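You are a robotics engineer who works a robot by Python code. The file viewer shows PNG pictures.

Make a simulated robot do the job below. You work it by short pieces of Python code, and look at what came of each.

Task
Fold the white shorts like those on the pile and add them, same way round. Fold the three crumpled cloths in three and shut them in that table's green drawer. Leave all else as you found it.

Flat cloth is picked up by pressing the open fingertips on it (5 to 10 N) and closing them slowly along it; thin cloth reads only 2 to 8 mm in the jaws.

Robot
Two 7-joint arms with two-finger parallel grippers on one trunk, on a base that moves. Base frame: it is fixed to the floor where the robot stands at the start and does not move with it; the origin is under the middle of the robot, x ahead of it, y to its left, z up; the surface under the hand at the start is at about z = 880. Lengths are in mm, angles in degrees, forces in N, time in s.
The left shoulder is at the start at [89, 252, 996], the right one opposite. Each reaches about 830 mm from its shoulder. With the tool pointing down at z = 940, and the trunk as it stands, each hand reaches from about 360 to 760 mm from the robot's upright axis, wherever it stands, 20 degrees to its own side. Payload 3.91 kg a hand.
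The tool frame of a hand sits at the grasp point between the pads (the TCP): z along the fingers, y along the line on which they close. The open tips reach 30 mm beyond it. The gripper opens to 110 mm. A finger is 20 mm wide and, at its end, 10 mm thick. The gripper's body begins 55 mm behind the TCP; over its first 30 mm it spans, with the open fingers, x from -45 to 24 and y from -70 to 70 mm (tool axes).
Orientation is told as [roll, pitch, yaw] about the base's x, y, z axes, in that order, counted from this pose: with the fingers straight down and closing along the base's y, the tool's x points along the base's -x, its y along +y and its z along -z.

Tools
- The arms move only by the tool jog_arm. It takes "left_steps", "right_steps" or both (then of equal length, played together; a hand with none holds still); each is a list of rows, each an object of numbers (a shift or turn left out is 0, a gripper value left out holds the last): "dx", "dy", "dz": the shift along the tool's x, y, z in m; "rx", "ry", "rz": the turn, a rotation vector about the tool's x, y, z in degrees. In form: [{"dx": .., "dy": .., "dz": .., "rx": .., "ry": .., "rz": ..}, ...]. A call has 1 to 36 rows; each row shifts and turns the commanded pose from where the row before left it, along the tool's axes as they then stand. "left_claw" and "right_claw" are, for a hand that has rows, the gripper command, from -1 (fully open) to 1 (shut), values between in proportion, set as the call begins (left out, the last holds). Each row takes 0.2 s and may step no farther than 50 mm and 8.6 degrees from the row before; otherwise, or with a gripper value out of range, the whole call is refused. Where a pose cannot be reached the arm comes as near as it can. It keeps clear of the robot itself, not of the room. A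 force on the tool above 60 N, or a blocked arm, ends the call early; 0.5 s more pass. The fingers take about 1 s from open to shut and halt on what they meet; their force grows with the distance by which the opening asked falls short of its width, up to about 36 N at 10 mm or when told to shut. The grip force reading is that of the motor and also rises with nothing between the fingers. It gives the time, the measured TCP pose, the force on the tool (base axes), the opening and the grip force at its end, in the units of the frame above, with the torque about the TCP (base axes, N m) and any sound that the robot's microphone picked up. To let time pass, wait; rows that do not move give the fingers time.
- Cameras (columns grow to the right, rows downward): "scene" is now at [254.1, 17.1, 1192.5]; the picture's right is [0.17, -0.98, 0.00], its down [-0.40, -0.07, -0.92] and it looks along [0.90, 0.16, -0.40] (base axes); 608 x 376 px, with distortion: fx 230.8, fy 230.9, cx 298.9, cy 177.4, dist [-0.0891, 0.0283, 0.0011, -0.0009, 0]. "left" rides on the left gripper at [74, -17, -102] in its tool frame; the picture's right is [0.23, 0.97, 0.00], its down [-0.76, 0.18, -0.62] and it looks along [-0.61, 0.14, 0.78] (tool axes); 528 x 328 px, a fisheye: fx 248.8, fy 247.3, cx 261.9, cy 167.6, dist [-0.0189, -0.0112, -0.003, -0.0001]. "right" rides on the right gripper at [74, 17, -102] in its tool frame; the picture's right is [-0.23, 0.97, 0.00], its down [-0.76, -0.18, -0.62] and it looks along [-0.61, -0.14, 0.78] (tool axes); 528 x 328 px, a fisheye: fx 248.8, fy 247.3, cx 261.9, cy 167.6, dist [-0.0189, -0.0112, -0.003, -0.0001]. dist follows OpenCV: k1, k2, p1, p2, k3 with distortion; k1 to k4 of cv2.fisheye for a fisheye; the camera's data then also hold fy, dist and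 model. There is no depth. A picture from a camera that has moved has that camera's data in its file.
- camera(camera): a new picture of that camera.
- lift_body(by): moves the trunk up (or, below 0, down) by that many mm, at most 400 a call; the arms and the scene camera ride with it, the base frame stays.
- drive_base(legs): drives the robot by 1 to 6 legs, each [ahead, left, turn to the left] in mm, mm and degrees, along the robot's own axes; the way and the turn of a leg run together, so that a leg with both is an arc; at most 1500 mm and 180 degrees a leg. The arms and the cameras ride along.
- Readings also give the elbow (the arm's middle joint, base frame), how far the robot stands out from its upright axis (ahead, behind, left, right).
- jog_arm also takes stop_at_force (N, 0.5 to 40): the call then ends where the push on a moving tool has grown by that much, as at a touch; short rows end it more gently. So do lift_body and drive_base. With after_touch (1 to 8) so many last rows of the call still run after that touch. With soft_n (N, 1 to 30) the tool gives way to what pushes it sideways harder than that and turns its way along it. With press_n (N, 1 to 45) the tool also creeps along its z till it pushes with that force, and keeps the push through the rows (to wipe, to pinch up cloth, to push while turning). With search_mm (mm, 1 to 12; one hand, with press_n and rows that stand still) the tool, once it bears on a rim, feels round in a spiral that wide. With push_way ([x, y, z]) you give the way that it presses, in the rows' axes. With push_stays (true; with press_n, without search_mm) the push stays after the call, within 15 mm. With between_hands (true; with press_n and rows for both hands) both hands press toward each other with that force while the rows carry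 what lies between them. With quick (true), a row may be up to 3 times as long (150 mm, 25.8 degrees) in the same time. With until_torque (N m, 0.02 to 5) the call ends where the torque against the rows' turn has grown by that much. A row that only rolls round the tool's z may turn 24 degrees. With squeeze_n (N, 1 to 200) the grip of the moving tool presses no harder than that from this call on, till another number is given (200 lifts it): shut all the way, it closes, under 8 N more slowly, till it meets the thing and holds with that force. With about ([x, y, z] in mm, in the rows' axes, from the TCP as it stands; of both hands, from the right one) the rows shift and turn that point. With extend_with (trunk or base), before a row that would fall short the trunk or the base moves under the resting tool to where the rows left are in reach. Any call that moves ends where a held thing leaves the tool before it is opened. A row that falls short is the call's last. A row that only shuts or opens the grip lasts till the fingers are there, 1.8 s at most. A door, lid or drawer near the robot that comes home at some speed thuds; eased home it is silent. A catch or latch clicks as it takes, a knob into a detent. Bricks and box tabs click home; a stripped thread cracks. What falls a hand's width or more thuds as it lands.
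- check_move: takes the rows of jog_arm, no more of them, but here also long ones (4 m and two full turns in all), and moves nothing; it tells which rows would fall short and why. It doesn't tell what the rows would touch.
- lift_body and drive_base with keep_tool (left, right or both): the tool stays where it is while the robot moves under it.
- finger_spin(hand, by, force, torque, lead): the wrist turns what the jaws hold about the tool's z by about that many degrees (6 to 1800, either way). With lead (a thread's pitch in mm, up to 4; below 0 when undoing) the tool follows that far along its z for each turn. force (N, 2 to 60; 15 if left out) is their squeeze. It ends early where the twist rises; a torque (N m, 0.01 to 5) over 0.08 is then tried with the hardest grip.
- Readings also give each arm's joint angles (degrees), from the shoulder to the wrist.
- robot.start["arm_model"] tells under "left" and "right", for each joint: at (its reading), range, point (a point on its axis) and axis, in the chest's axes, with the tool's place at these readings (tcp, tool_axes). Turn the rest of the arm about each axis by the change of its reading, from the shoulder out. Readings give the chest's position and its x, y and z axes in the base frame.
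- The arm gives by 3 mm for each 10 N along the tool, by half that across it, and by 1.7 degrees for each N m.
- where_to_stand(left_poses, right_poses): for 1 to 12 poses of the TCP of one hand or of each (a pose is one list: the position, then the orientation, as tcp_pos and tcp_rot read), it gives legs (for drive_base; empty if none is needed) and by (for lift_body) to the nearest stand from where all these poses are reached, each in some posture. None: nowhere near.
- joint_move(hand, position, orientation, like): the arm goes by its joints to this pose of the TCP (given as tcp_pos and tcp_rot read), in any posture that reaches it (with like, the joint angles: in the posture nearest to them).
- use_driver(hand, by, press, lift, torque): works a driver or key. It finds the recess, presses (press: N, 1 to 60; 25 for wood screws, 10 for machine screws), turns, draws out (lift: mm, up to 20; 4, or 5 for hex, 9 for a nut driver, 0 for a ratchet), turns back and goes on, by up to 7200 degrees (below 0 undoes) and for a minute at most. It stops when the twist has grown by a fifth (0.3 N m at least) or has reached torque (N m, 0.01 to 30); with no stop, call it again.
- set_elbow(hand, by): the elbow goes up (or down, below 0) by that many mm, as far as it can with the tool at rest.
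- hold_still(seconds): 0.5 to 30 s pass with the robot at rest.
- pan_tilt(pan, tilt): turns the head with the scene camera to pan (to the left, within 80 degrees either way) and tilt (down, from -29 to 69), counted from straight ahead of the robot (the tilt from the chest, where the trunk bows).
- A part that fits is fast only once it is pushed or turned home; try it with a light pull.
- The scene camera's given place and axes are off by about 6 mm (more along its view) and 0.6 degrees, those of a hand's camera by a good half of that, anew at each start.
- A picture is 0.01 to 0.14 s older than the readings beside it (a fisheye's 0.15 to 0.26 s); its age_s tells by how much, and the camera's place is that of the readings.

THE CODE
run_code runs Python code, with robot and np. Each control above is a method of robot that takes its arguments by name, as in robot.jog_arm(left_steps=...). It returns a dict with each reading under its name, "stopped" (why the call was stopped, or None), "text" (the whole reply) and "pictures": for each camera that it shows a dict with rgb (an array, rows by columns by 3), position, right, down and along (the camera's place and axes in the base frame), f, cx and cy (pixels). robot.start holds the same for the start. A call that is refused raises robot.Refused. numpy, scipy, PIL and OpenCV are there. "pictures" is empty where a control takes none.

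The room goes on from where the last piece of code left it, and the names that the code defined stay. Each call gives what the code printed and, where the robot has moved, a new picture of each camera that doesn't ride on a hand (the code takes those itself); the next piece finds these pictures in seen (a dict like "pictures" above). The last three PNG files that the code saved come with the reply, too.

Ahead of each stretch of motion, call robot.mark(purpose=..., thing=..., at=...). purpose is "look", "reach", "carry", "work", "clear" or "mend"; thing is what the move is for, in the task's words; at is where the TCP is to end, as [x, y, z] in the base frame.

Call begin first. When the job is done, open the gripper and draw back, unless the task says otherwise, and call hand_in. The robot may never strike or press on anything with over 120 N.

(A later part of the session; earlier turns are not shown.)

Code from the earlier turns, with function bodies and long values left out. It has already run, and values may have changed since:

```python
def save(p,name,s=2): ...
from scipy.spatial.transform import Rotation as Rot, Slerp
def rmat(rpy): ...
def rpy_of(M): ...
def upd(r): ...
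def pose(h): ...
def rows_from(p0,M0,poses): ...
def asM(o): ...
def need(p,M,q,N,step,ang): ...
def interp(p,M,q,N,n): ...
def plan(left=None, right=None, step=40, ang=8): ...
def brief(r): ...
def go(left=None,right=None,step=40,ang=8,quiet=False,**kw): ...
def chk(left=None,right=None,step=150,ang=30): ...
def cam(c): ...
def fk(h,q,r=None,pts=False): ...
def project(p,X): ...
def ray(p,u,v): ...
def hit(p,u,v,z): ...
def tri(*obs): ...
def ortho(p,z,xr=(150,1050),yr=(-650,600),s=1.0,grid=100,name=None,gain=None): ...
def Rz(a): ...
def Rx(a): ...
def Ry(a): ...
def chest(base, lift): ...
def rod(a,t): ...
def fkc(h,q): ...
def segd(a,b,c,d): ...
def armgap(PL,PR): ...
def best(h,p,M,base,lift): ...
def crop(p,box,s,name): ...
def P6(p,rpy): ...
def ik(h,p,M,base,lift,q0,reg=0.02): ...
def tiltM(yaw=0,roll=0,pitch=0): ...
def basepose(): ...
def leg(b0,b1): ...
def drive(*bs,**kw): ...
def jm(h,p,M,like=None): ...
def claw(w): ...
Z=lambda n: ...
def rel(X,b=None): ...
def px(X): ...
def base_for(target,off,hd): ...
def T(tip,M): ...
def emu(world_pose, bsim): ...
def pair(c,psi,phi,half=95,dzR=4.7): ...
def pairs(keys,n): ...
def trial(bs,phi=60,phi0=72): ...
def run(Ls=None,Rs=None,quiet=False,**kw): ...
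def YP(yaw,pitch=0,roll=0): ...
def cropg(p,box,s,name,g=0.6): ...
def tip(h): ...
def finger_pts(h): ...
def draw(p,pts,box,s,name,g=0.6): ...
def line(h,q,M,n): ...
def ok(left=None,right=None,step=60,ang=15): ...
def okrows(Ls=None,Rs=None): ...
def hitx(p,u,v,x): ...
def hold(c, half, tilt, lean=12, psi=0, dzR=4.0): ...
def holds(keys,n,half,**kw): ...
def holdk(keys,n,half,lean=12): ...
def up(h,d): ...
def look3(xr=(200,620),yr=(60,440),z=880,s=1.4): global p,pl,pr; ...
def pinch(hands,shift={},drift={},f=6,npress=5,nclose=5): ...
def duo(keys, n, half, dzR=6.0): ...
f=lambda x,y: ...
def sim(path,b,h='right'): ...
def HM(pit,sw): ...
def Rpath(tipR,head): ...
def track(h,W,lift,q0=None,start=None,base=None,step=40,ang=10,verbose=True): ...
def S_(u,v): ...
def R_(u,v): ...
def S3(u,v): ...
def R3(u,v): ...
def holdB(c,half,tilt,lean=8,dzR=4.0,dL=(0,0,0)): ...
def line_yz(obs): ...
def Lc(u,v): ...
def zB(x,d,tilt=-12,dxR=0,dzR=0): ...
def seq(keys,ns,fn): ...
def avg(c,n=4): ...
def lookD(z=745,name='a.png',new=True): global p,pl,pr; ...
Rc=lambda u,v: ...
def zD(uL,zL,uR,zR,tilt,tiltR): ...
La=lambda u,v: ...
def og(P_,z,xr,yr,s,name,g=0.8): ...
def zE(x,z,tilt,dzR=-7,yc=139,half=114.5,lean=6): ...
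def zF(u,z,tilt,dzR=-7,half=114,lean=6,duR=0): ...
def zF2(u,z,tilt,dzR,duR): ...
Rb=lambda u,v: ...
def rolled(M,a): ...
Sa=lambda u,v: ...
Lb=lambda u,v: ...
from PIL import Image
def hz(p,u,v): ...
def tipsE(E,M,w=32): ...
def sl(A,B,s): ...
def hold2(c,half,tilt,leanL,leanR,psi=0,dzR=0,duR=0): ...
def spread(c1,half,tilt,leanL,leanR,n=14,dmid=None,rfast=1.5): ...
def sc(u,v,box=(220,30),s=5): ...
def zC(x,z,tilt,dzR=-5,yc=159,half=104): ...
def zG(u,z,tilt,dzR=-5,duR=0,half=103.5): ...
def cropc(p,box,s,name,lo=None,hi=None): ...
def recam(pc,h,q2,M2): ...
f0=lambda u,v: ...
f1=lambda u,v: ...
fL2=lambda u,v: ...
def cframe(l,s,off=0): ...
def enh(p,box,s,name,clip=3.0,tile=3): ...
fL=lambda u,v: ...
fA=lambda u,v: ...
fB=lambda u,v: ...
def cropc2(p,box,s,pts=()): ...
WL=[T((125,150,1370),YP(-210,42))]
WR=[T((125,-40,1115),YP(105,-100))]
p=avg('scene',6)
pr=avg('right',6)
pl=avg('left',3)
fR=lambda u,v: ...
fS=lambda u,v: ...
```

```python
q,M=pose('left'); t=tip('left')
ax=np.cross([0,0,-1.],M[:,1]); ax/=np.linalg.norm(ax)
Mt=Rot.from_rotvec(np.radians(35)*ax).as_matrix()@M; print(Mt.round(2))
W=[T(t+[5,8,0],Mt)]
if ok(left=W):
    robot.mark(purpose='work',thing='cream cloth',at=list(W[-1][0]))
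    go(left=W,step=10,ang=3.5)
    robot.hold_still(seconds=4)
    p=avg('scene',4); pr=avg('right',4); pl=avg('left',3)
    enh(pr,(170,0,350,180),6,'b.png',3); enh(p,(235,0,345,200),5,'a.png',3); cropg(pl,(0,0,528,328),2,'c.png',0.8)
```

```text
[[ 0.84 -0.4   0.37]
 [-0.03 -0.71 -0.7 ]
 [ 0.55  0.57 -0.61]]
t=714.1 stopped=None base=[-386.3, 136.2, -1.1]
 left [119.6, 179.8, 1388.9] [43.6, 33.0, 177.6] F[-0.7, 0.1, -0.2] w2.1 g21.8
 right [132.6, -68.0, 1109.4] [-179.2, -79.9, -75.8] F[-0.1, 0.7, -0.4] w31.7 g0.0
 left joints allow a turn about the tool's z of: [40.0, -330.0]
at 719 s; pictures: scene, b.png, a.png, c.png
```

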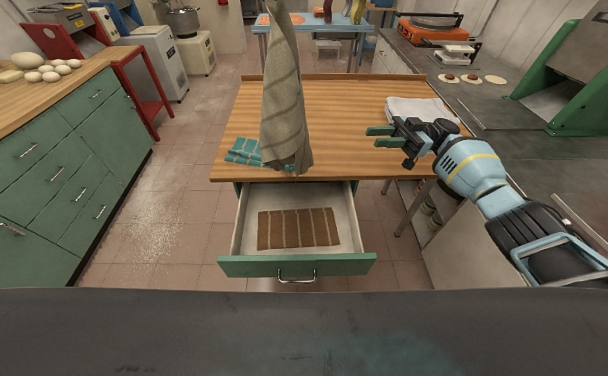

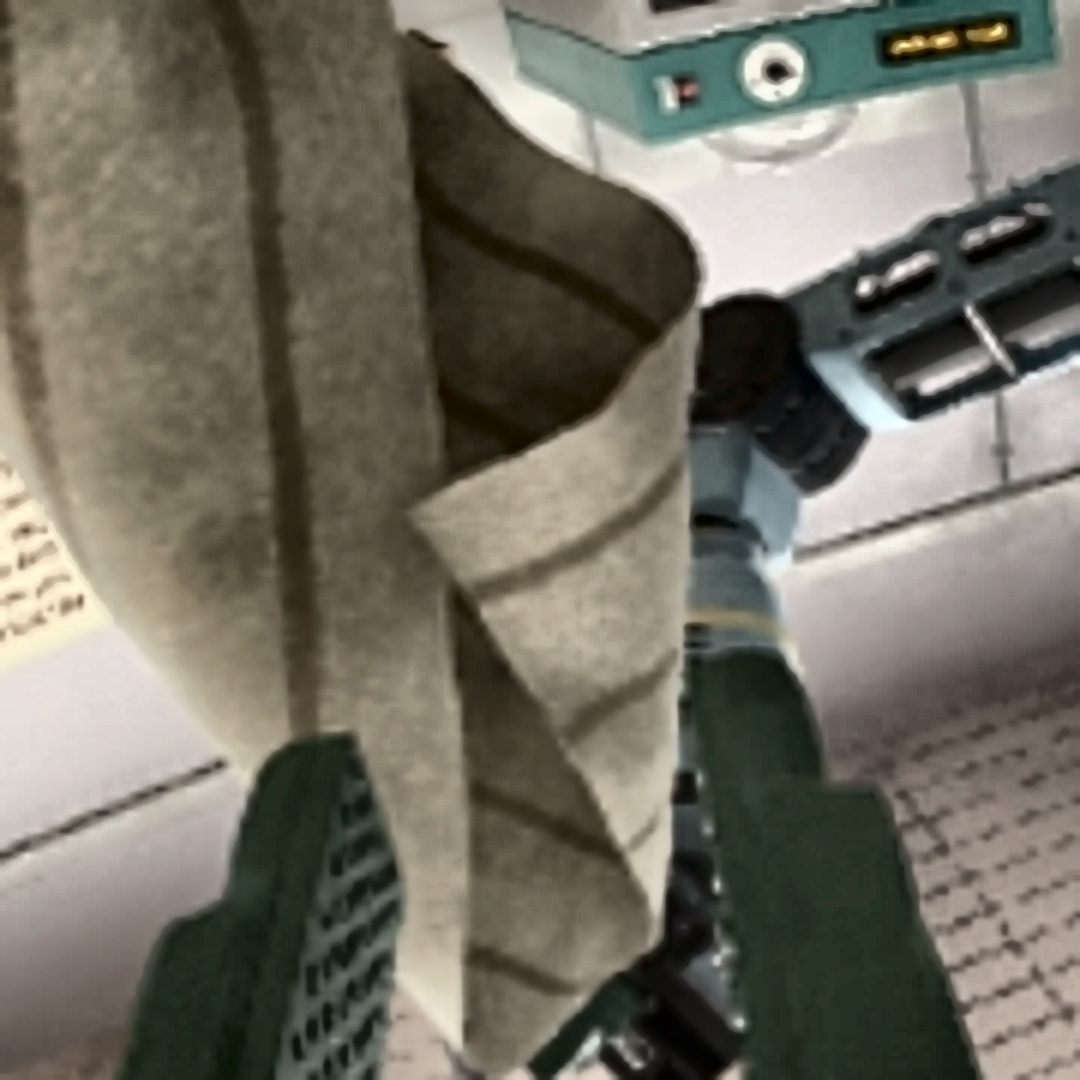

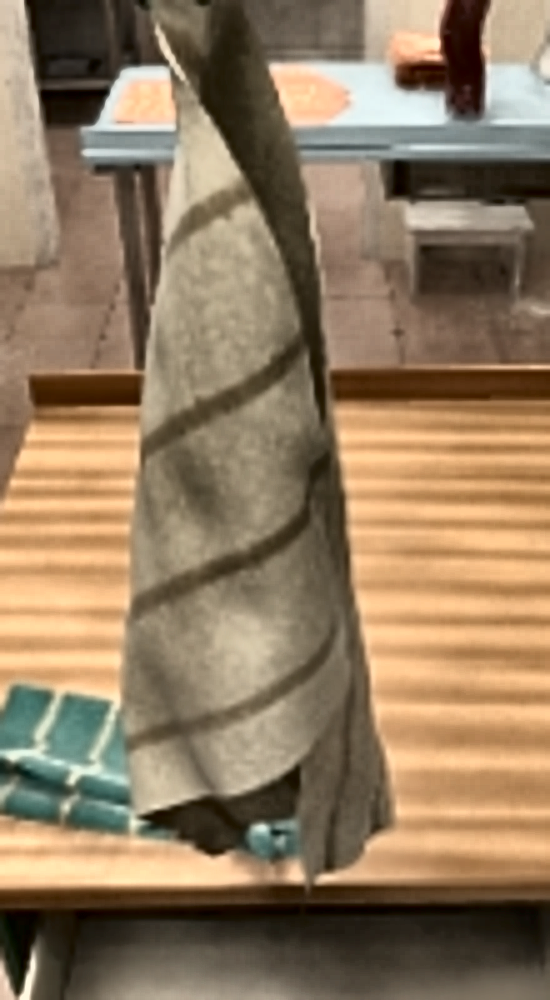

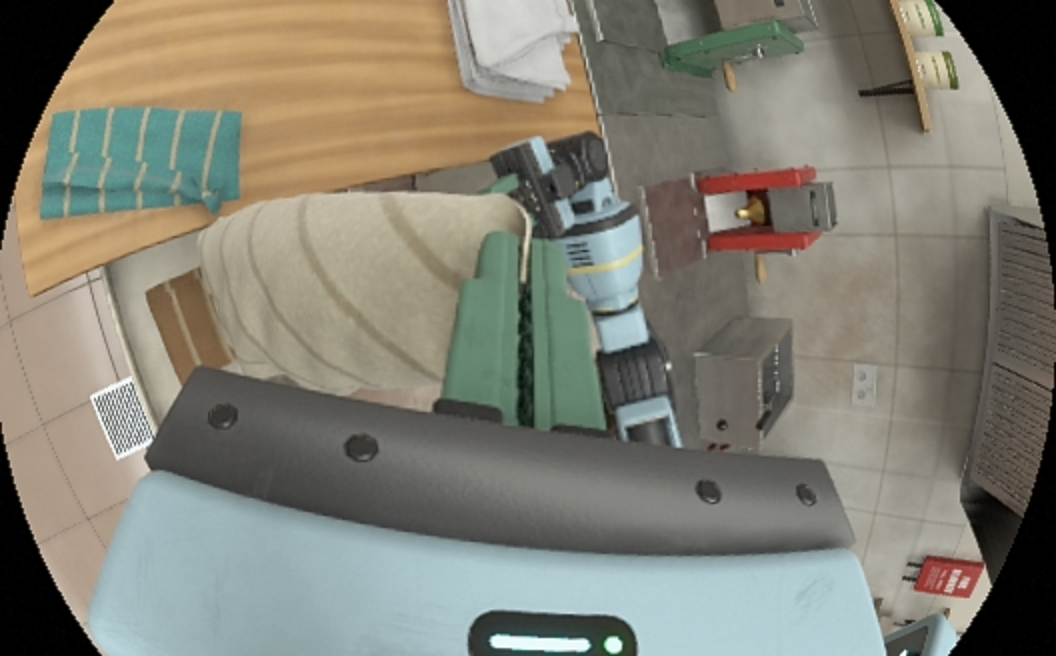

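```python
q,M=pose('left'); t=tip('left')
for sp in (-40,-30,-20,-10,0):
    Mt=Rz(sp)@Rot.from_rotvec(np.radians(28)*ax).as_matrix()@M
    W=[T(t+[0,8,0],Mt)]
    if ok(left=W): break
print(sp,Mt.round(2))
robot.mark(purpose='work',thing='cream cloth',at=list(W[-1][0]))
go(left=W,step=10,ang=3.5)
robot.hold_still(seconds=5)
p=avg('scene',4); pr=avg('right',4); pl=avg('left',3)
enh(pr,(170,0,350,180),6,'b.png',3); enh(p,(235,0,345,200),5,'a.png',3); cropg(pl,(0,0,528,328),2,'c.png',0.8)
```

```text
-40 [[ 0.82 -0.42 -0.39]
 [-0.49 -0.15 -0.86]
 [ 0.3   0.89 -0.33]]
t=722.0 stopped=None base=[-386.3, 136.2, -1.1]
 left [141.5, 192.0, 1380.1] [69.3, 17.5, 149.2] F[-0.7, 0.7, 0.4] w2.1 g22.0
 right [132.6, -68.3, 1109.7] [-179.0, -79.9, -76.0] F[0.0, 1.1, -0.6] w31.7 g0.0
 left joints allow a turn about the tool's z of: [0.0, -350.0]
at 727 s; pictures: scene, b.png, a.png, c.png
```

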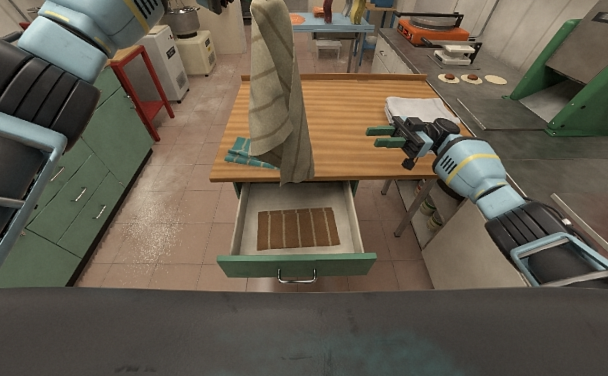

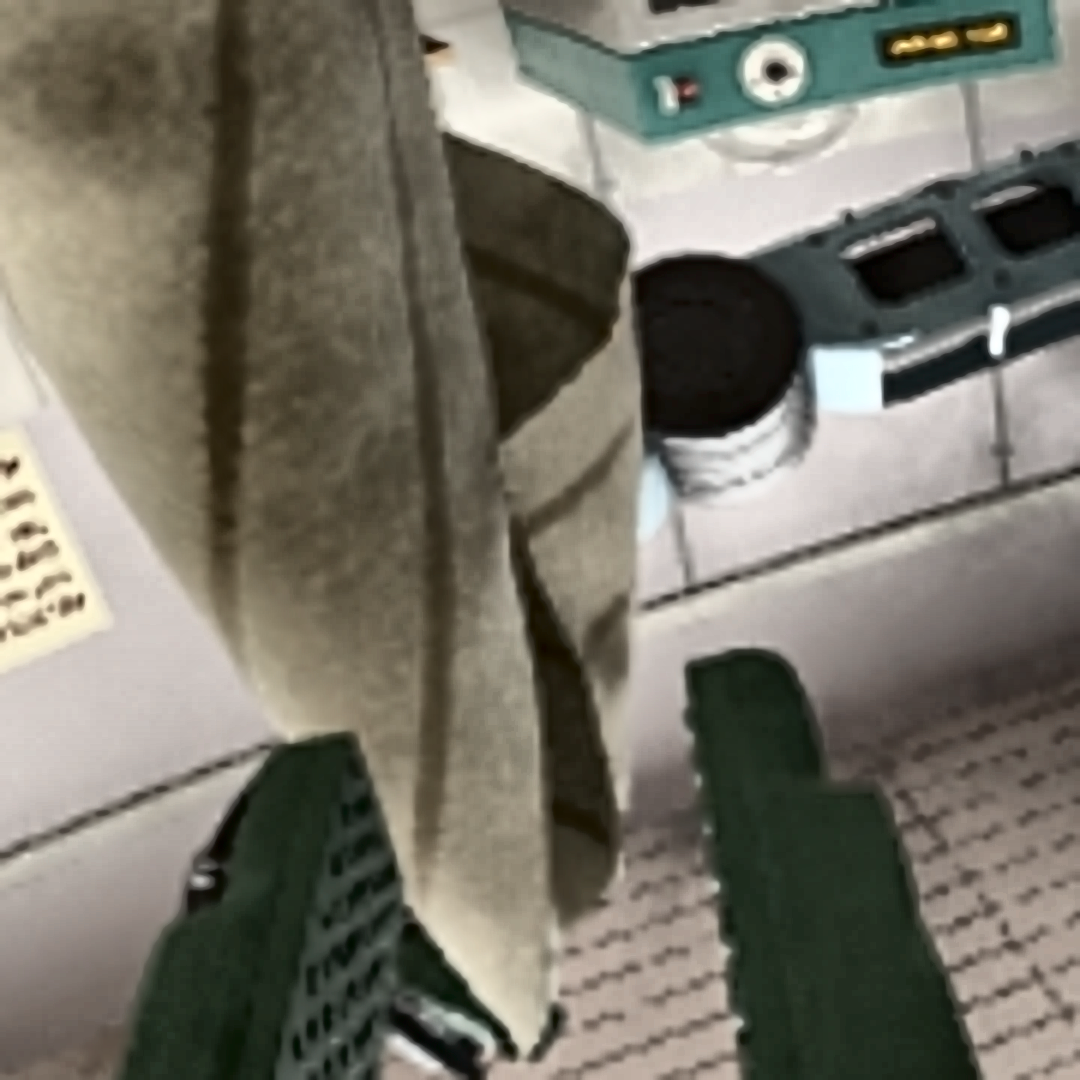

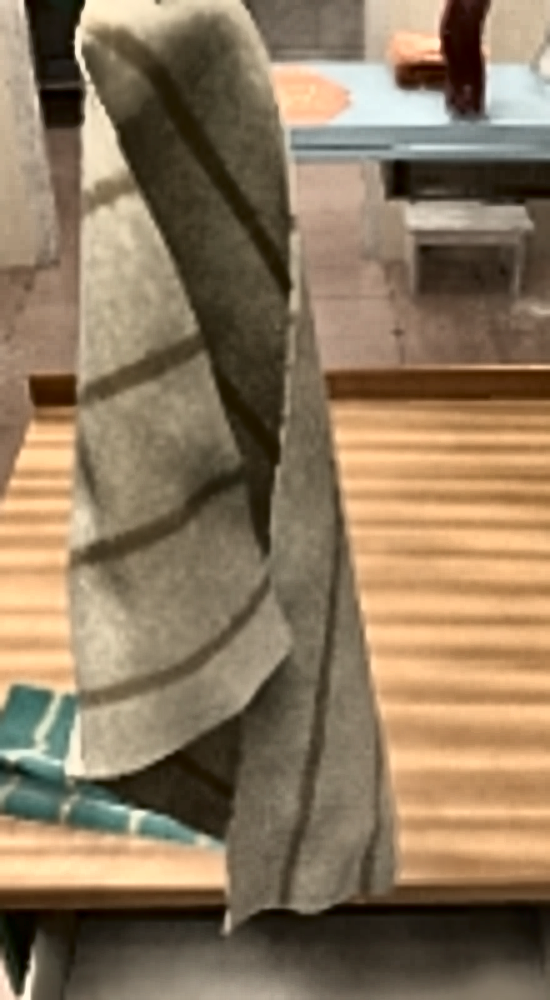

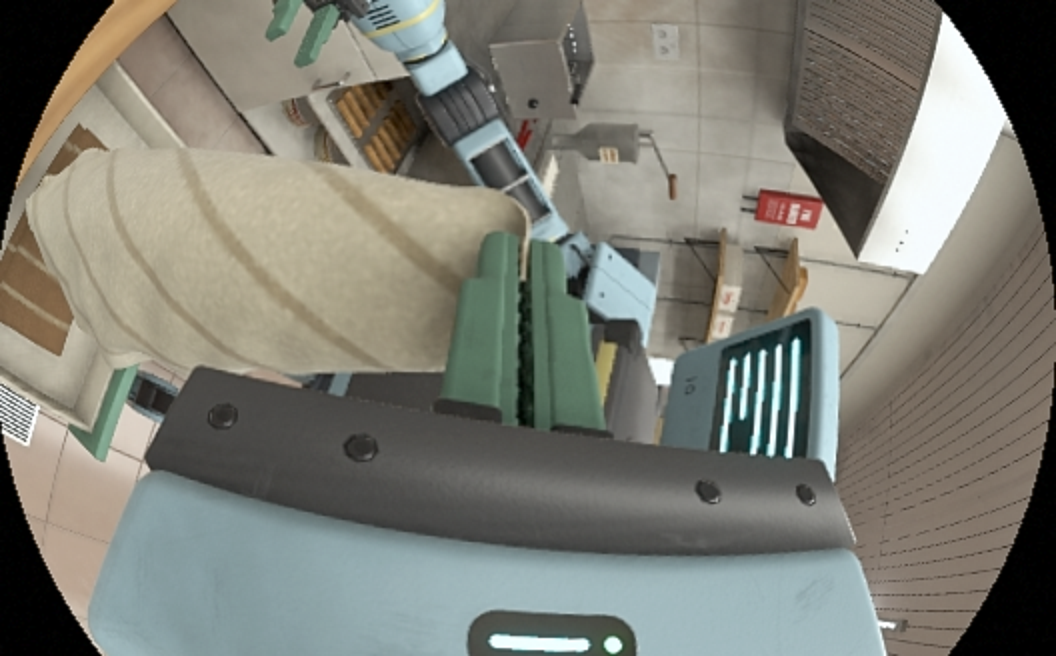

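```python
p=avg('scene',6); pr=avg('right',6)
fR=lambda u,v:(pr,*sc(u,v,(170,0),6)); fS=lambda u,v:(p,*sc(u,v,(235,0),5))
for nm,o in [('D',(fR(490,455),fS(291,645))),('s5end',(fR(522,532),fS(268,590))),('s4end',(fR(582,660),fS(243,472))),('s3end',(fR(612,835),fS(203,343))),('long1',(fR(555,395),fS(265,685))),('long2',(fR(608,330),fS(240,715))),('long2b',(fR(608,330),fS(200,738))),('long3',(fR(628,240),fS(100,778))),('long3b',(fR(628,240),fS(140,768)))]:
    X,e=tri(*o); print(nm,X.round(),e)
for uv in [(420,30),(455,200),(490,380),(505,500),(535,660),(552,880)]:
    d=ray(*fR(*uv)); c=pr['position']; print(uv,[(c+d*(y-c[1])/d[1]).round() for y in (80,100,120,140,160)])
for uv in [(228,900),(238,730),(270,560),(290,300),(335,450),(365,650),(398,860)]:
    print('scene',uv,[hitx(*fS(*uv),x).round() for x in (90,110,130)])
```

```text
D [  94.  138. 1160.] [np.float64(4.7), np.float64(4.7)]
s5end [  92.  146. 1187.] [np.float64(4.0), np.float64(4.0)]
s4end [  86.  154. 1235.] [np.float64(1.3), np.float64(1.3)]
s3end [  87.  158. 1288.] [np.float64(10.6), np.float64(10.6)]
long1 [  75.  148. 1156.] [np.float64(4.9), np.float64(4.9)]
long2 [  58.  158. 1151.] [np.float64(2.1), np.float64(2.1)]
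long2b [  52.  172. 1153.] [np.float64(7.5), np.float64(7.5)]
long3 [  33.  209. 1147.] [np.float64(4.9), np.float64(4.9)]
long3b [  38.  196. 1144.] [np.float64(2.6), np.float64(2.6)]
(420, 30) [array([  97.,   80., 1057.]), array([  93.,  100., 1061.]), array([  90.,  120., 1064.]), array([  86.,  140., 1067.]), array([  82.,  160., 1071.])]
(455, 200) [array([  99.,   80., 1088.]), array([  95.,  100., 1094.]), array([  92.,  120., 1099.]), array([  89.,  140., 1105.]), array([  85.,  160., 1111.])]
(490, 380) [array([ 102.,   80., 1122.]), array([  98.,  100., 1130.]), array([  95.,  120., 1139.]), array([  92.,  140., 1148.]), array([  89.,  160., 1156.])]
(505, 500) [array([ 105.,   80., 1145.]), array([ 102.,  100., 1156.]), array([  99.,  120., 1167.]), array([  96.,  140., 1178.]), array([  93.,  160., 1188.])]
(535, 660) [array([ 108.,   80., 1181.]), array([ 105.,  100., 1195.]), array([ 103.,  120., 1208.]), array([ 100.,  140., 1222.]), array([  97.,  160., 1236.])]
(552, 880) [array([ 118.,   80., 1237.]), array([ 116.,  100., 1255.]), array([ 114.,  120., 1274.]), array([ 112.,  140., 1292.]), array([ 110.,  160., 1311.])]
scene (228, 900) [array([  90.,  173., 1006.]), array([110., 175., 984.]), array([130., 177., 961.])]
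scene (238, 730) [array([  90.,  162., 1114.]), array([ 110.,  164., 1097.]), array([ 130.,  165., 1081.])]
scene (270, 560) [array([  90.,  146., 1196.]), array([ 110.,  147., 1184.]), array([ 130.,  148., 1171.])]
scene (290, 300) [array([  90.,  137., 1291.]), array([ 110.,  137., 1283.]), array([ 130.,  137., 1276.])]
scene (335, 450) [array([  90.,  122., 1240.]), array([ 110.,  122., 1230.]), array([ 130.,  121., 1219.])]
scene (365, 650) [array([  90.,  110., 1155.]), array([ 110.,  109., 1140.]), array([ 130.,  107., 1125.])]
scene (398, 860) [array([  90.,   91., 1033.]), array([ 110.,   89., 1012.]), array([130.,  86., 991.])]
at 727 s; pictures: none, as the robot has not moved
```

```python
def hn(h,n,z,psi=95):
    a=np.radians(psi); return np.array([h*np.cos(a)+n*np.sin(a),h*np.sin(a)-n*np.cos(a),z])
Mh_=YP(95,-125); t1=hn(163,70,1148); t2=hn(164,70,1165); print(t1,t2)
W=[T(t1-60*Mh_[:,2]+[-3,0,0],Mh_),T(t1,Mh_)]
track('right',W,252)
if ok(right=W+[T(t2,Mh_)]):
    robot.mark(purpose='reach',thing='cream cloth, second corner',at=list(W[-1][0]))
    go(right=W,step=16,ang=4,right_claw=claw(40))
    robot.hold_still(seconds=0.6)
    pr_a=pr; p=avg('scene',4); pr=avg('right',4)
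    enh(pr,(170,20,370,200),5,'b.png',3); enh(p,(235,60,345,200),7,'a.png',3)
```

```text
[  55.5272428   168.48063778 1148.        ] [  55.44008706  169.47683248 1165.        ]
[  59.   95. 1096.] err 0.0 [ 34.   3. -15.  87. 131. -75. -84.] wrist [ 72. -60. 987.] elbow [-225. -131.  943.]
[  58.  144. 1131.] err 0.0 [ 37.   1. -21.  90. 129. -66. -83.] wrist [  71.  -11. 1022.] elbow [-210. -115.  949.]
t=731.0 stopped=None base=[-386.3, 136.2, -1.1]
 left [141.8, 192.1, 1379.6] [69.3, 17.5, 149.3] F[-0.9, 0.8, 0.3] w2.1 g21.8
 right [56.9, 143.9, 1130.3] [179.9, -55.0, -84.7] F[-0.1, 0.8, -0.7] w39.7 g0.1
 right joints allow a turn about the tool's z of: [270.0, -90.0]
at 732 s; pictures: scene, b.png, a.png
```

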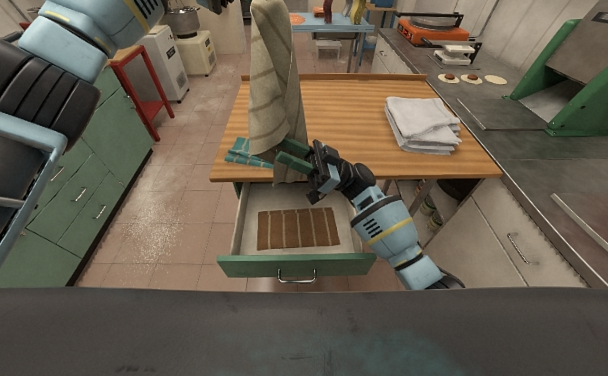

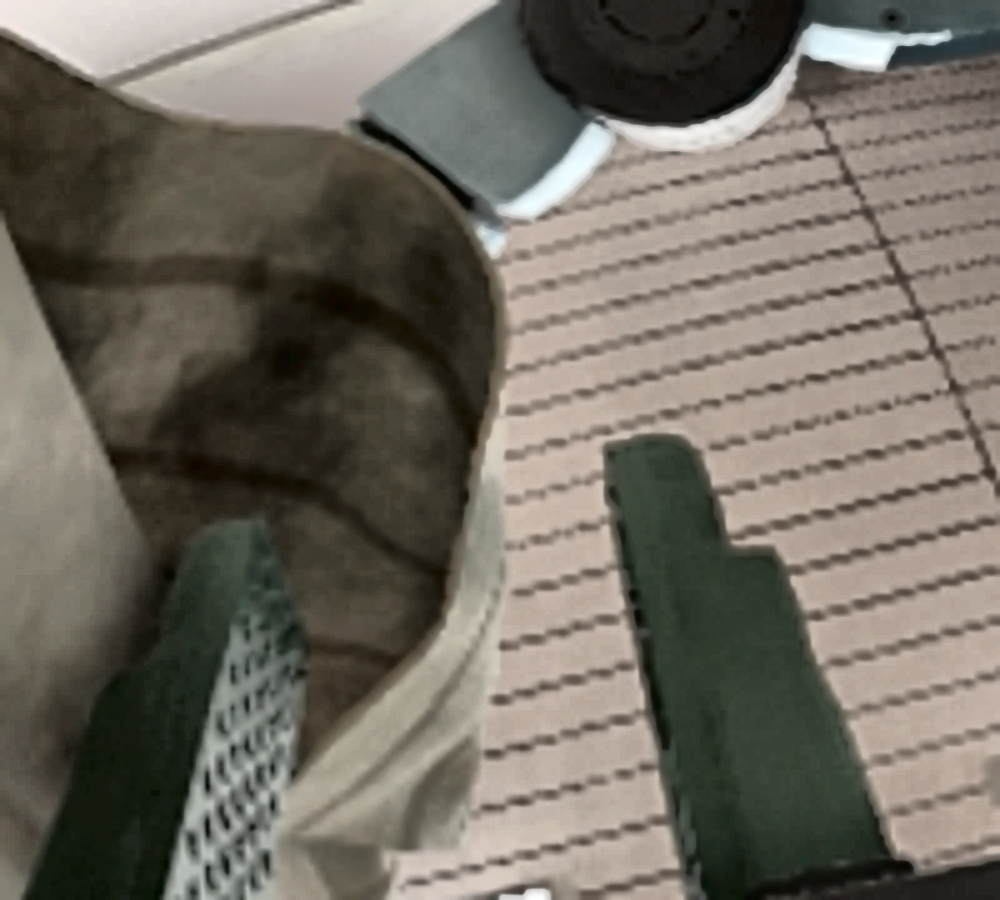

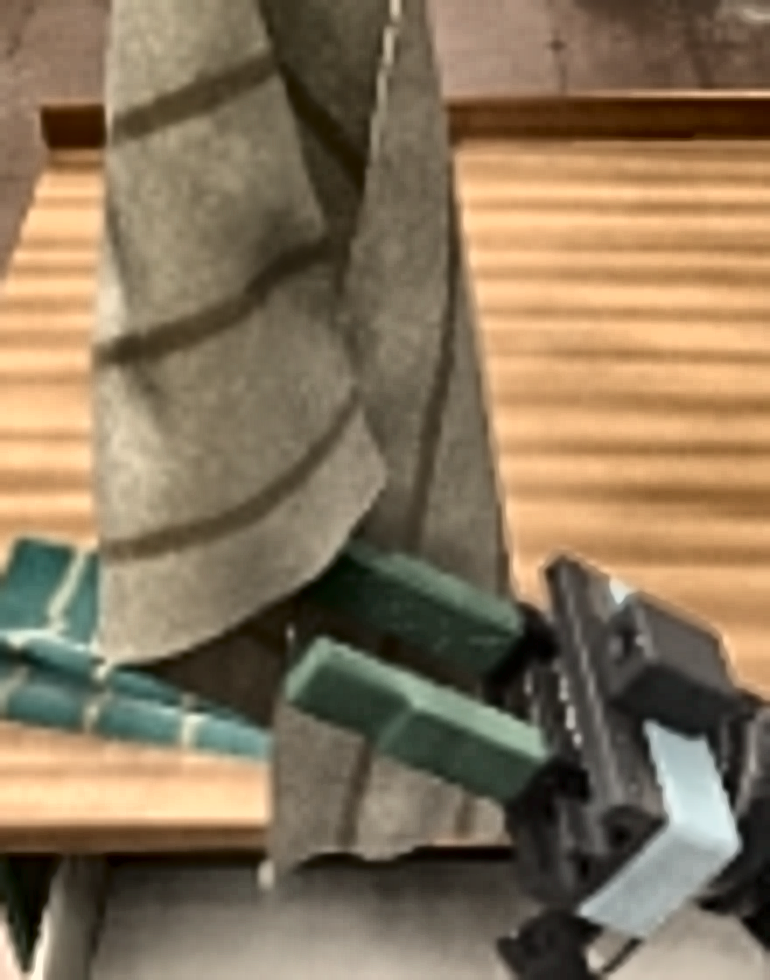

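```python
q,M=pose('right'); t=tip('right')
fR=lambda u,v:(pr,*sc(u,v,(170,20),5)); fS=lambda u,v:(p,*sc(u,v,(235,60),7))
for uv in [(300,765),(380,680),(440,620),(470,490),(505,350)]:
    d=ray(*fR(*uv)); c=pr['position']; X=c+d*(1155-c[2])/d[2]; u,v=project(p,X+[0,0,-4]); print(uv,X.round(),((X-t)@M).round(),'scene crop',((u+.5-235)*7).round(),((v+.5-60)*7).round())
print([hitx(*fS(385,478),x).round() for x in (85,95,105)])
W=[T(t+[-3,-1,19],M)]
robot.mark(purpose='reach',thing='cream cloth, second corner',at=list(W[-1][0]))
go(right=W,step=6)
p=avg('scene',4); pr=avg('right',4)
enh(pr,(170,20,370,200),5,'b.png',3); enh(p,(235,60,345,200),7,'a.png',3)
```

```text
(300, 765) [  82.  150. 1155.] [-18. -25. -13.] scene crop 369.0 520.0
(380, 680) [  70.  158. 1155.] [-13. -14.  -5.] scene crop 339.0 548.0
(440, 620) [  60.  164. 1155.] [-9. -5.  0.] scene crop 317.0 569.0
(470, 490) [  53.  181. 1155.] [ 1.  1. 15.] scene crop 253.0 588.0
(505, 350) [  43.  201. 1155.] [13.  9. 32.] scene crop 174.0 613.0
[array([  85.,  145., 1163.]), array([  95.,  146., 1156.]), array([ 105.,  146., 1149.])]
t=733.2 stopped=None base=[-386.3, 136.2, -1.1]
 left [141.9, 192.1, 1379.6] [69.3, 17.4, 149.3] F[-0.8, 0.8, 0.2] w2.1 g21.5
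 right [54.0, 143.3, 1149.5] [179.8, -55.0, -84.6] F[-0.2, 1.2, -0.5] w39.7 g0.1
 right joints allow a turn about the tool's z of: [270.0, -90.0]
at 734 s; pictures: scene, b.png, a.png
```

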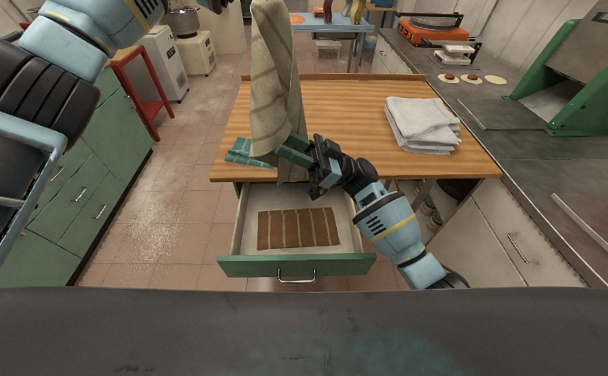

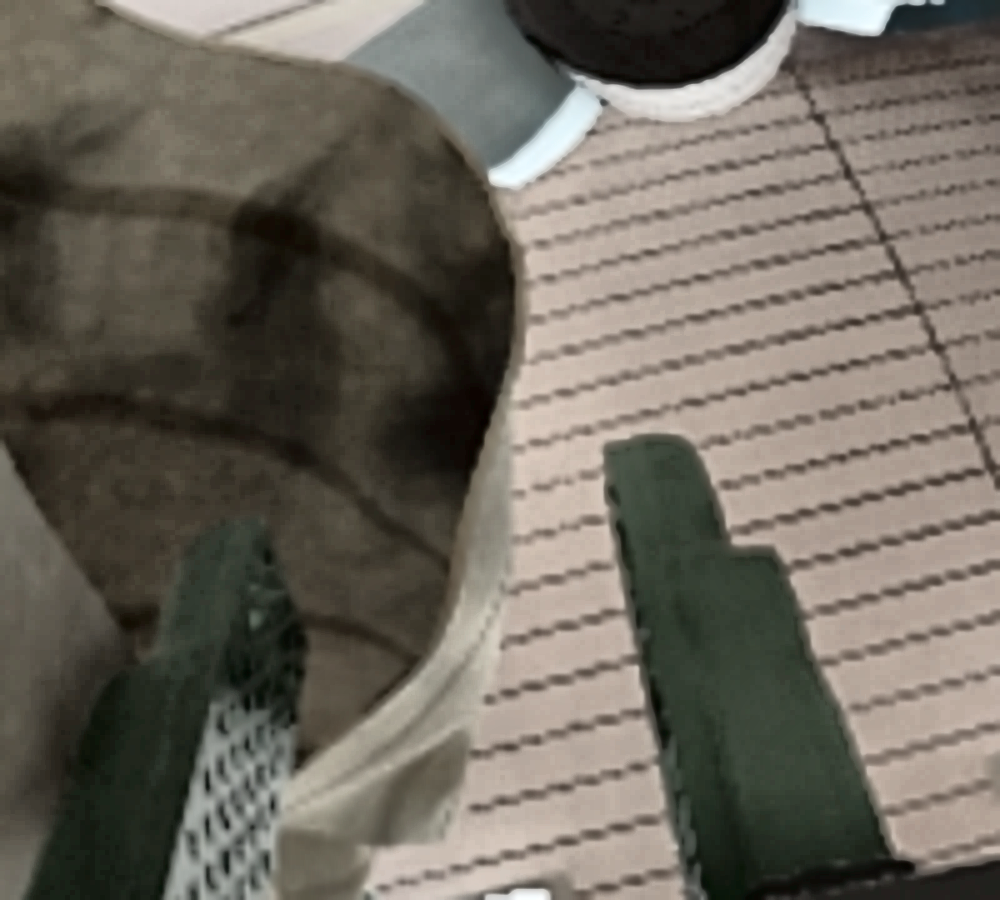

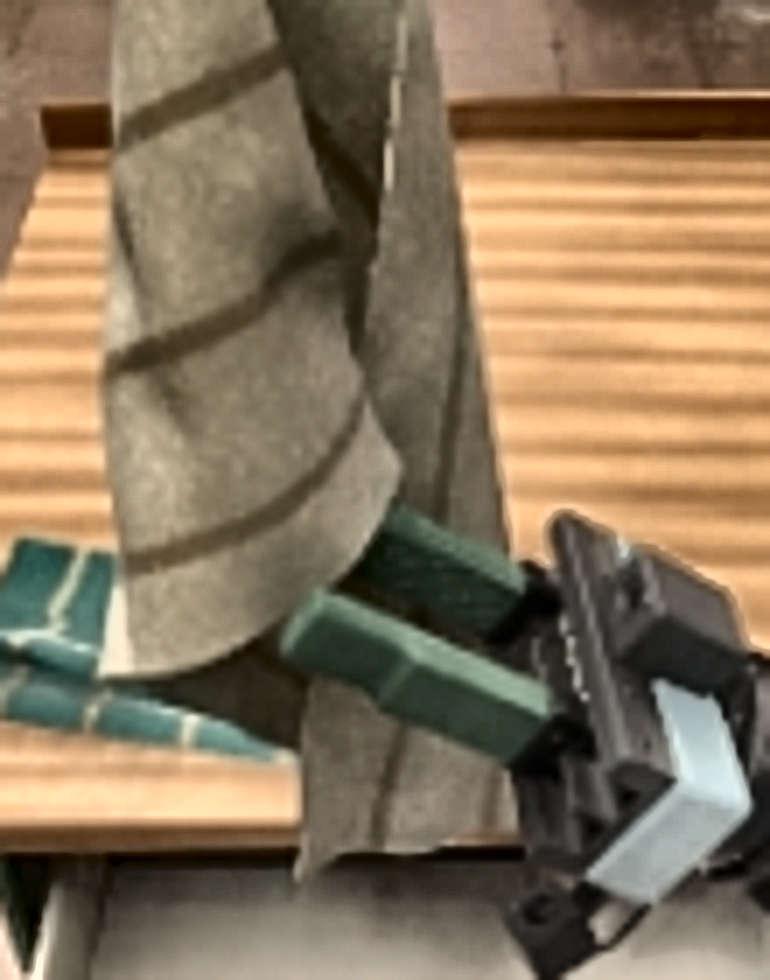

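```python
r=upd(robot.jog_arm(right_steps=Z(3),right_claw=claw(7))); brief(r)
p=avg('scene',4); pr=avg('right',4)
enh(pr,(170,20,370,200),5,'b.png',3); enh(p,(235,60,345,200),7,'a.png',3)
```

```text
t=739.4 stopped=None base=[-386.3, 136.2, -1.1]
 left [141.8, 192.2, 1380.0] [69.3, 17.5, 149.3] F[-0.8, 0.8, 0.3] w2.1 g21.8
 right [54.2, 143.4, 1149.6] [179.8, -55.0, -84.7] F[-0.1, 1.2, -0.7] w7.4 g0.2
 right joints allow a turn about the tool's z of: [270.0, -90.0]
at 739 s; pictures: scene, b.png, a.png
```

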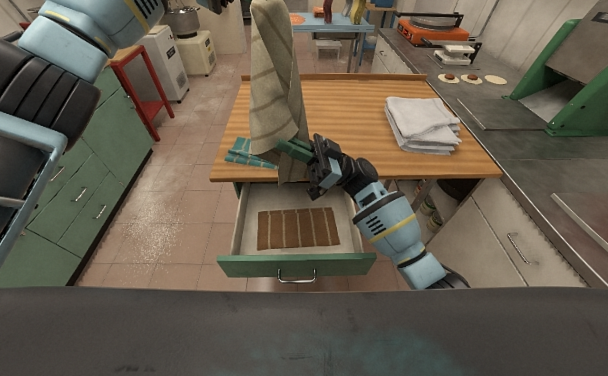

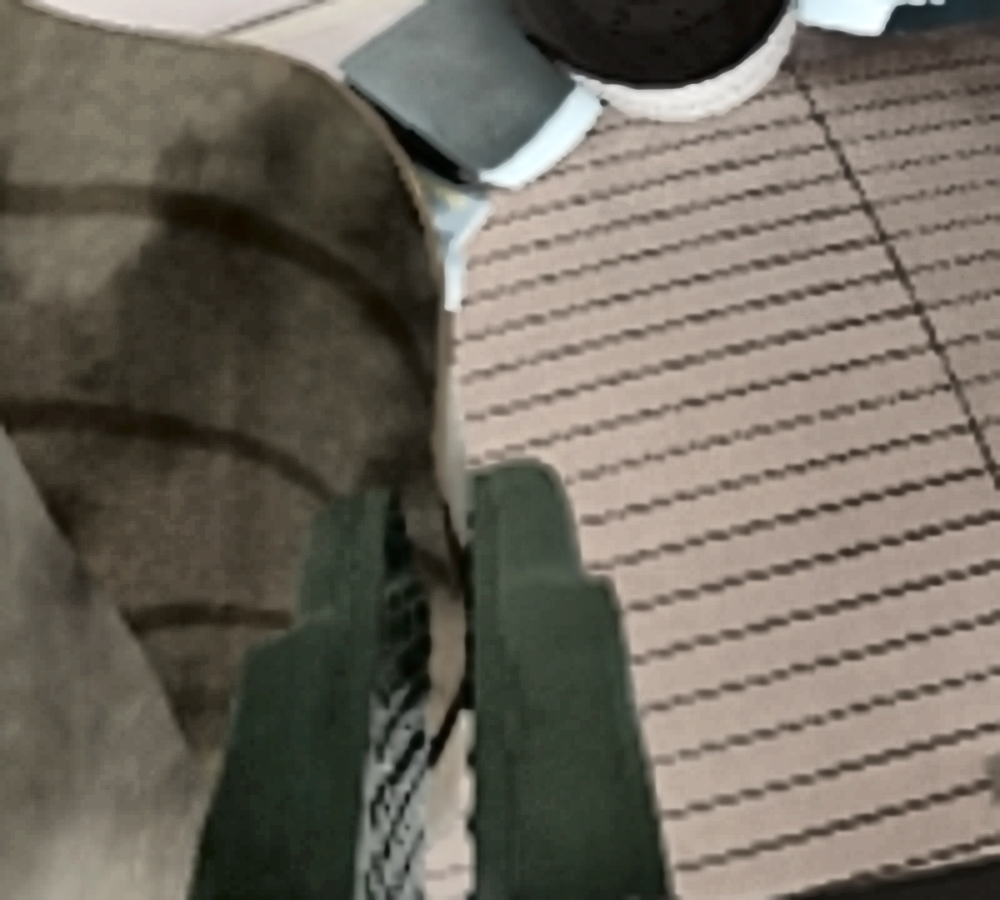

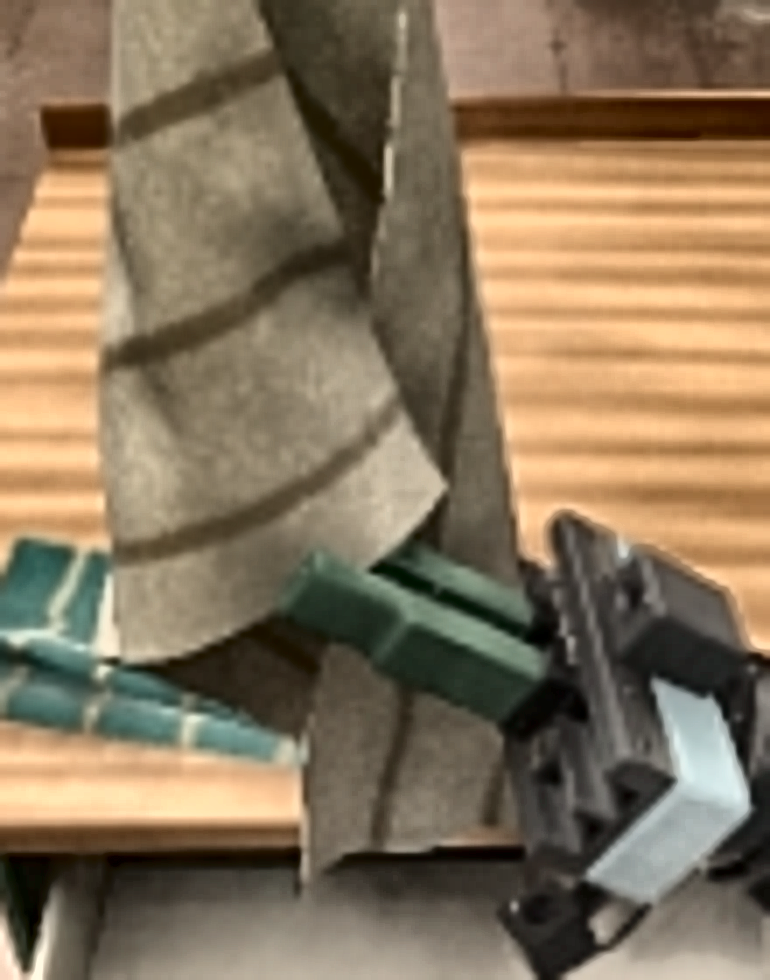

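```python
q,M=pose('right'); t=tip('right'); print(t)
for nm,uv in [('D',(447,487)),('s5',(400,405)),('edge',(368,567)),('edge2',(280,615)),('tipnear',(300,580))]:
    print(nm,[hitx(*fS(*uv),x).round() for x in (45,55,65,75,85)])
for uv in [(430,770),(460,710),(465,560),(435,450)]:
    d=ray(*fR(*uv)); c=pr['position']; print(uv,[(c+d*(z-c[2])/d[2]).round() for z in (1150,1158,1166)])
```

```text
[  52.034319    167.87902159 1166.80718826]
D [array([  45.,  129., 1189.]), array([  55.,  129., 1182.]), array([  65.,  128., 1174.]), array([  75.,  128., 1167.]), array([  85.,  128., 1160.])]
s5 [array([  45.,  140., 1213.]), array([  55.,  140., 1206.]), array([  65.,  140., 1200.]), array([  75.,  141., 1193.]), array([  85.,  141., 1187.])]
edge [array([  45.,  149., 1164.]), array([  55.,  150., 1156.]), array([  65.,  150., 1148.]), array([  75.,  151., 1140.]), array([  85.,  151., 1132.])]
edge2 [array([  45.,  174., 1148.]), array([  55.,  175., 1139.]), array([  65.,  176., 1131.]), array([  75.,  177., 1122.]), array([  85.,  178., 1114.])]
tipnear [array([  45.,  167., 1160.]), array([  55.,  168., 1152.]), array([  65.,  169., 1143.]), array([  75.,  170., 1135.]), array([  85.,  171., 1127.])]
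(430, 770) [array([  59.,  137., 1150.]), array([  60.,  140., 1158.]), array([  62.,  142., 1166.])]
(460, 710) [array([  55.,  143., 1150.]), array([  56.,  145., 1158.]), array([  57.,  148., 1166.])]
(465, 560) [array([  50.,  159., 1150.]), array([  51.,  163., 1158.]), array([  52.,  167., 1166.])]
(435, 450) [array([  51.,  173., 1150.]), array([  51.,  178., 1158.]), array([  52.,  183., 1166.])]
at 739 s; pictures: none, as the robot has not moved
```

```python
W=[T((53,163,1169),YP(100,-110)),T((55,157,1171),YP(106,-95)),T((57,151,1172),YP(110,-83))]
if ok(right=W):
    robot.mark(purpose='reach',thing='cream cloth, second corner',at=list(W[-1][0]))
    go(right=W,step=10,ang=4)
    p=avg('scene',4); pr=avg('right',4)
    enh(pr,(170,20,370,200),5,'b.png',3); enh(p,(235,60,345,200),7,'a.png',3)
```

```text
t=742.3 stopped=None base=[-386.3, 136.2, -1.1]
 left [141.8, 192.3, 1380.2] [69.3, 17.5, 149.3] F[-0.8, 0.8, 0.4] w2.1 g22.0
 right [66.8, 122.2, 1175.7] [-1.8, -82.9, 111.9] F[0.3, 0.8, -0.6] w7.4 g0.1
 right joints allow a turn about the tool's z of: [250.0, -110.0]
at 743 s; pictures: scene, b.png, a.png
```

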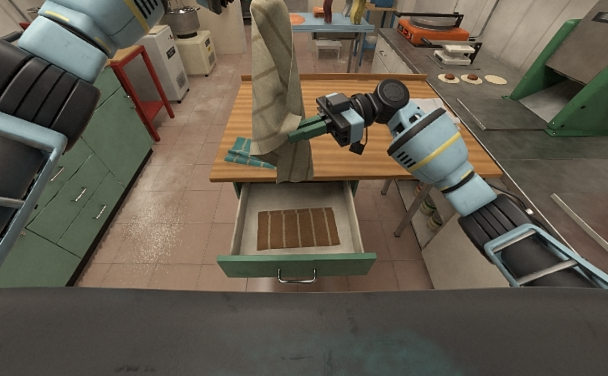

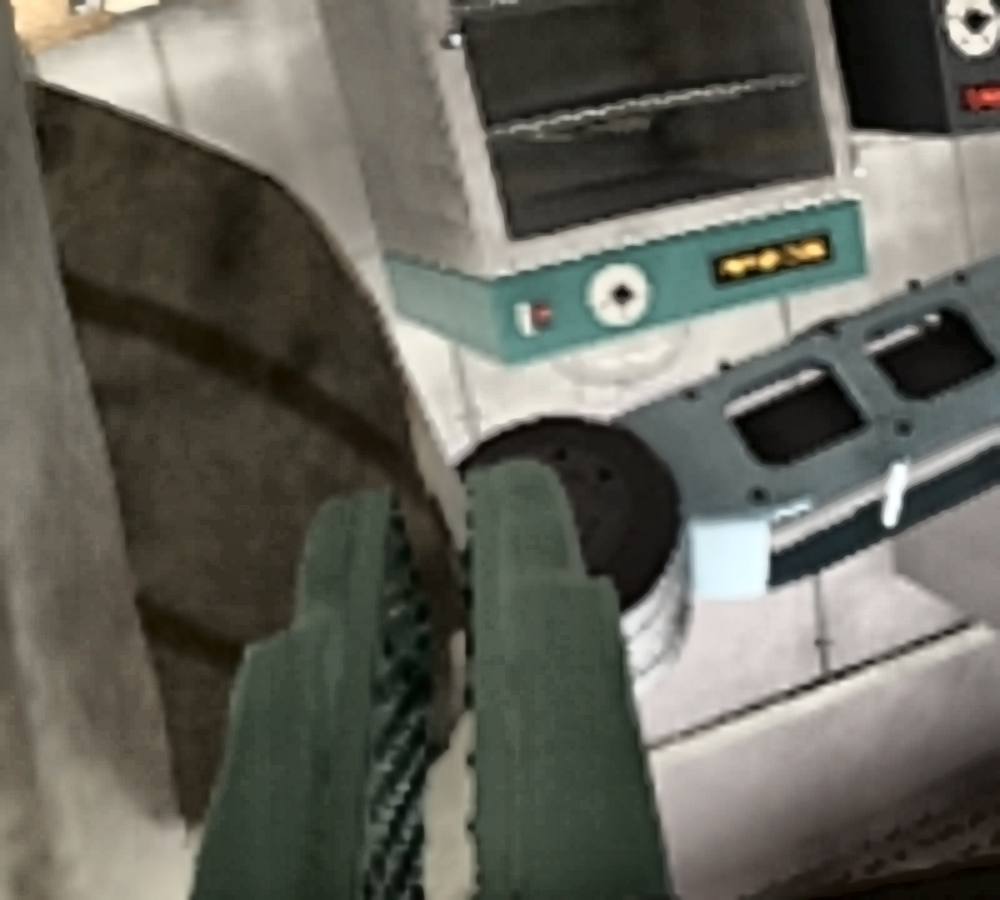

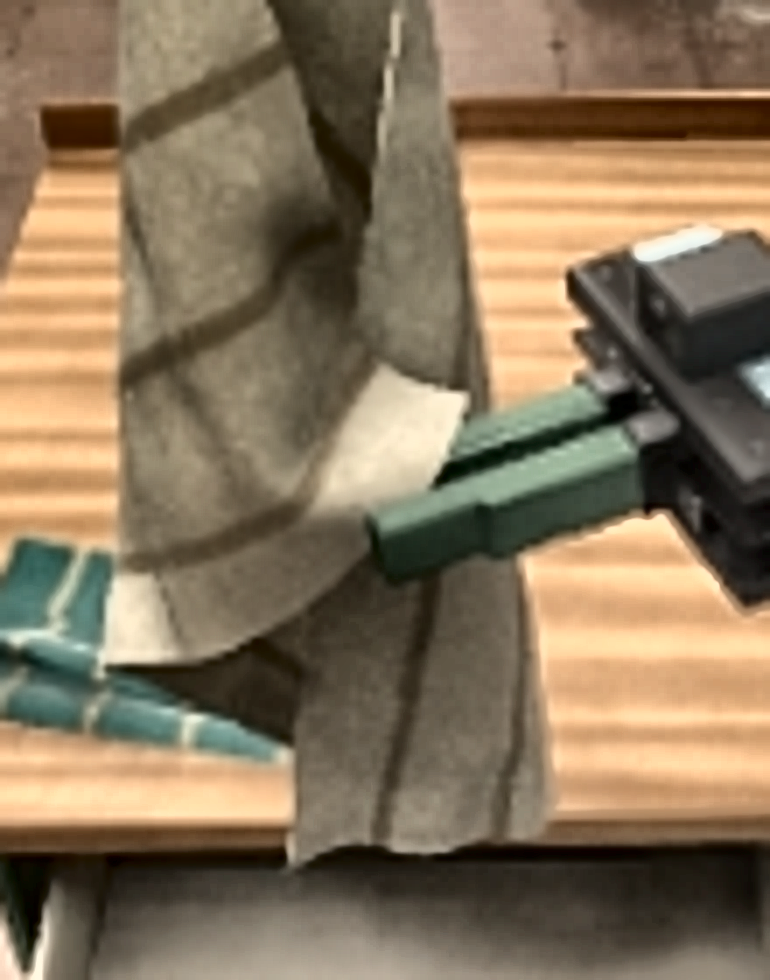

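```python
q,M=pose('right'); t=tip('right'); print(t)
def hitpl(p,u,v,P0,N):
    d=ray(p,u,v); c=p['position']; return c+d*((P0-c)@N)/(d@N)
for uv in [(428,765),(440,750)]:
    X=hitpl(*fR(*uv),t-10*M[:,0],M[:,0]); print('cross',X.round(),((X-t)@M).round())
u,v=project(p,X); print((u+.5-235)*7,(v+.5-60)*7)
for nm,uv in [('D',(468,395)),('s5',(378,362)),('edge',(438,482)),('s5b',(310,510)),('s4',(335,232))]:
    print(nm,[(hitx(*fS(*uv),x).round(),((hitx(*fS(*uv),x)-t)@M).round()) for x in (60,75,90)])
```

```text
[  56.57596963  150.1594917  1171.99378539]
cross [  71.  130. 1185.] [-10.  -7. -26.]
cross [  69.  131. 1185.] [-10.  -6. -23.]
434.83862308209035 444.4103838811071
D [(array([  60.,  123., 1206.]), array([-30.,   6., -30.])), (array([  75.,  123., 1196.]), array([-20.,  -8., -35.])), (array([  90.,  122., 1186.]), array([-10., -22., -39.]))]
s5 [(array([  60.,  145., 1216.]), array([-42.,  -2., -11.])), (array([  75.,  146., 1206.]), array([-33., -16., -15.])), (array([  90.,  146., 1197.]), array([-23., -30., -18.]))]
edge [(array([  60.,  131., 1180.]), array([ -5.,   3., -20.])), (array([  75.,  131., 1169.]), array([  6., -11., -24.])), (array([  90.,  131., 1158.]), array([ 18., -25., -28.]))]
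s5b [(array([  60.,  165., 1171.]), array([-1., -8., 12.])), (array([  75.,  166., 1160.]), array([ 11., -23.,  10.])), (array([  90.,  167., 1149.]), array([ 23., -37.,   7.]))]
s4 [(array([  60.,  154., 1250.]), array([-78.,  -5.,  -7.])), (array([  75.,  155., 1242.]), array([-69., -19., -11.])), (array([  90.,  156., 1234.]), array([-61., -34., -14.]))]
at 743 s; pictures: none, as the robot has not moved
```

```python
Mr=M@Rz(20)
if Mr[2,1]<M[2,1]: Mr=M@Rz(-20)
print(Mr.round(2))
W=[T(t+M@[0,8,-6],sl(M,Mr,0.5)),T(t+M@[2,13,-20],Mr)]
if ok(right=W):
    robot.mark(purpose='reach',thing='cream cloth, second corner',at=list(W[-1][0]))
    go(right=W,step=4,ang=3,right_claw=claw(20))
    p=avg('scene',4); pr=avg('right',4)
    enh(pr,(170,20,370,200),5,'b.png',3); enh(p,(235,60,345,200),7,'a.png',3)
```

```text
[[-0.28 -0.9  -0.34]
 [-0.23 -0.28  0.93]
 [-0.93  0.34 -0.12]]
t=744.5 stopped=None base=[-386.3, 136.2, -1.1]
 left [141.9, 192.1, 1380.0] [69.3, 17.5, 149.3] F[-1.0, 0.7, 0.4] w2.1 g21.7
 right [61.5, 98.5, 1176.1] [69.7, -69.0, 39.0] F[0.2, 0.8, -0.5] w20.5 g0.1
 right joints allow a turn about the tool's z of: [230.0, -140.0]
at 747 s; pictures: scene, b.png, a.png
```

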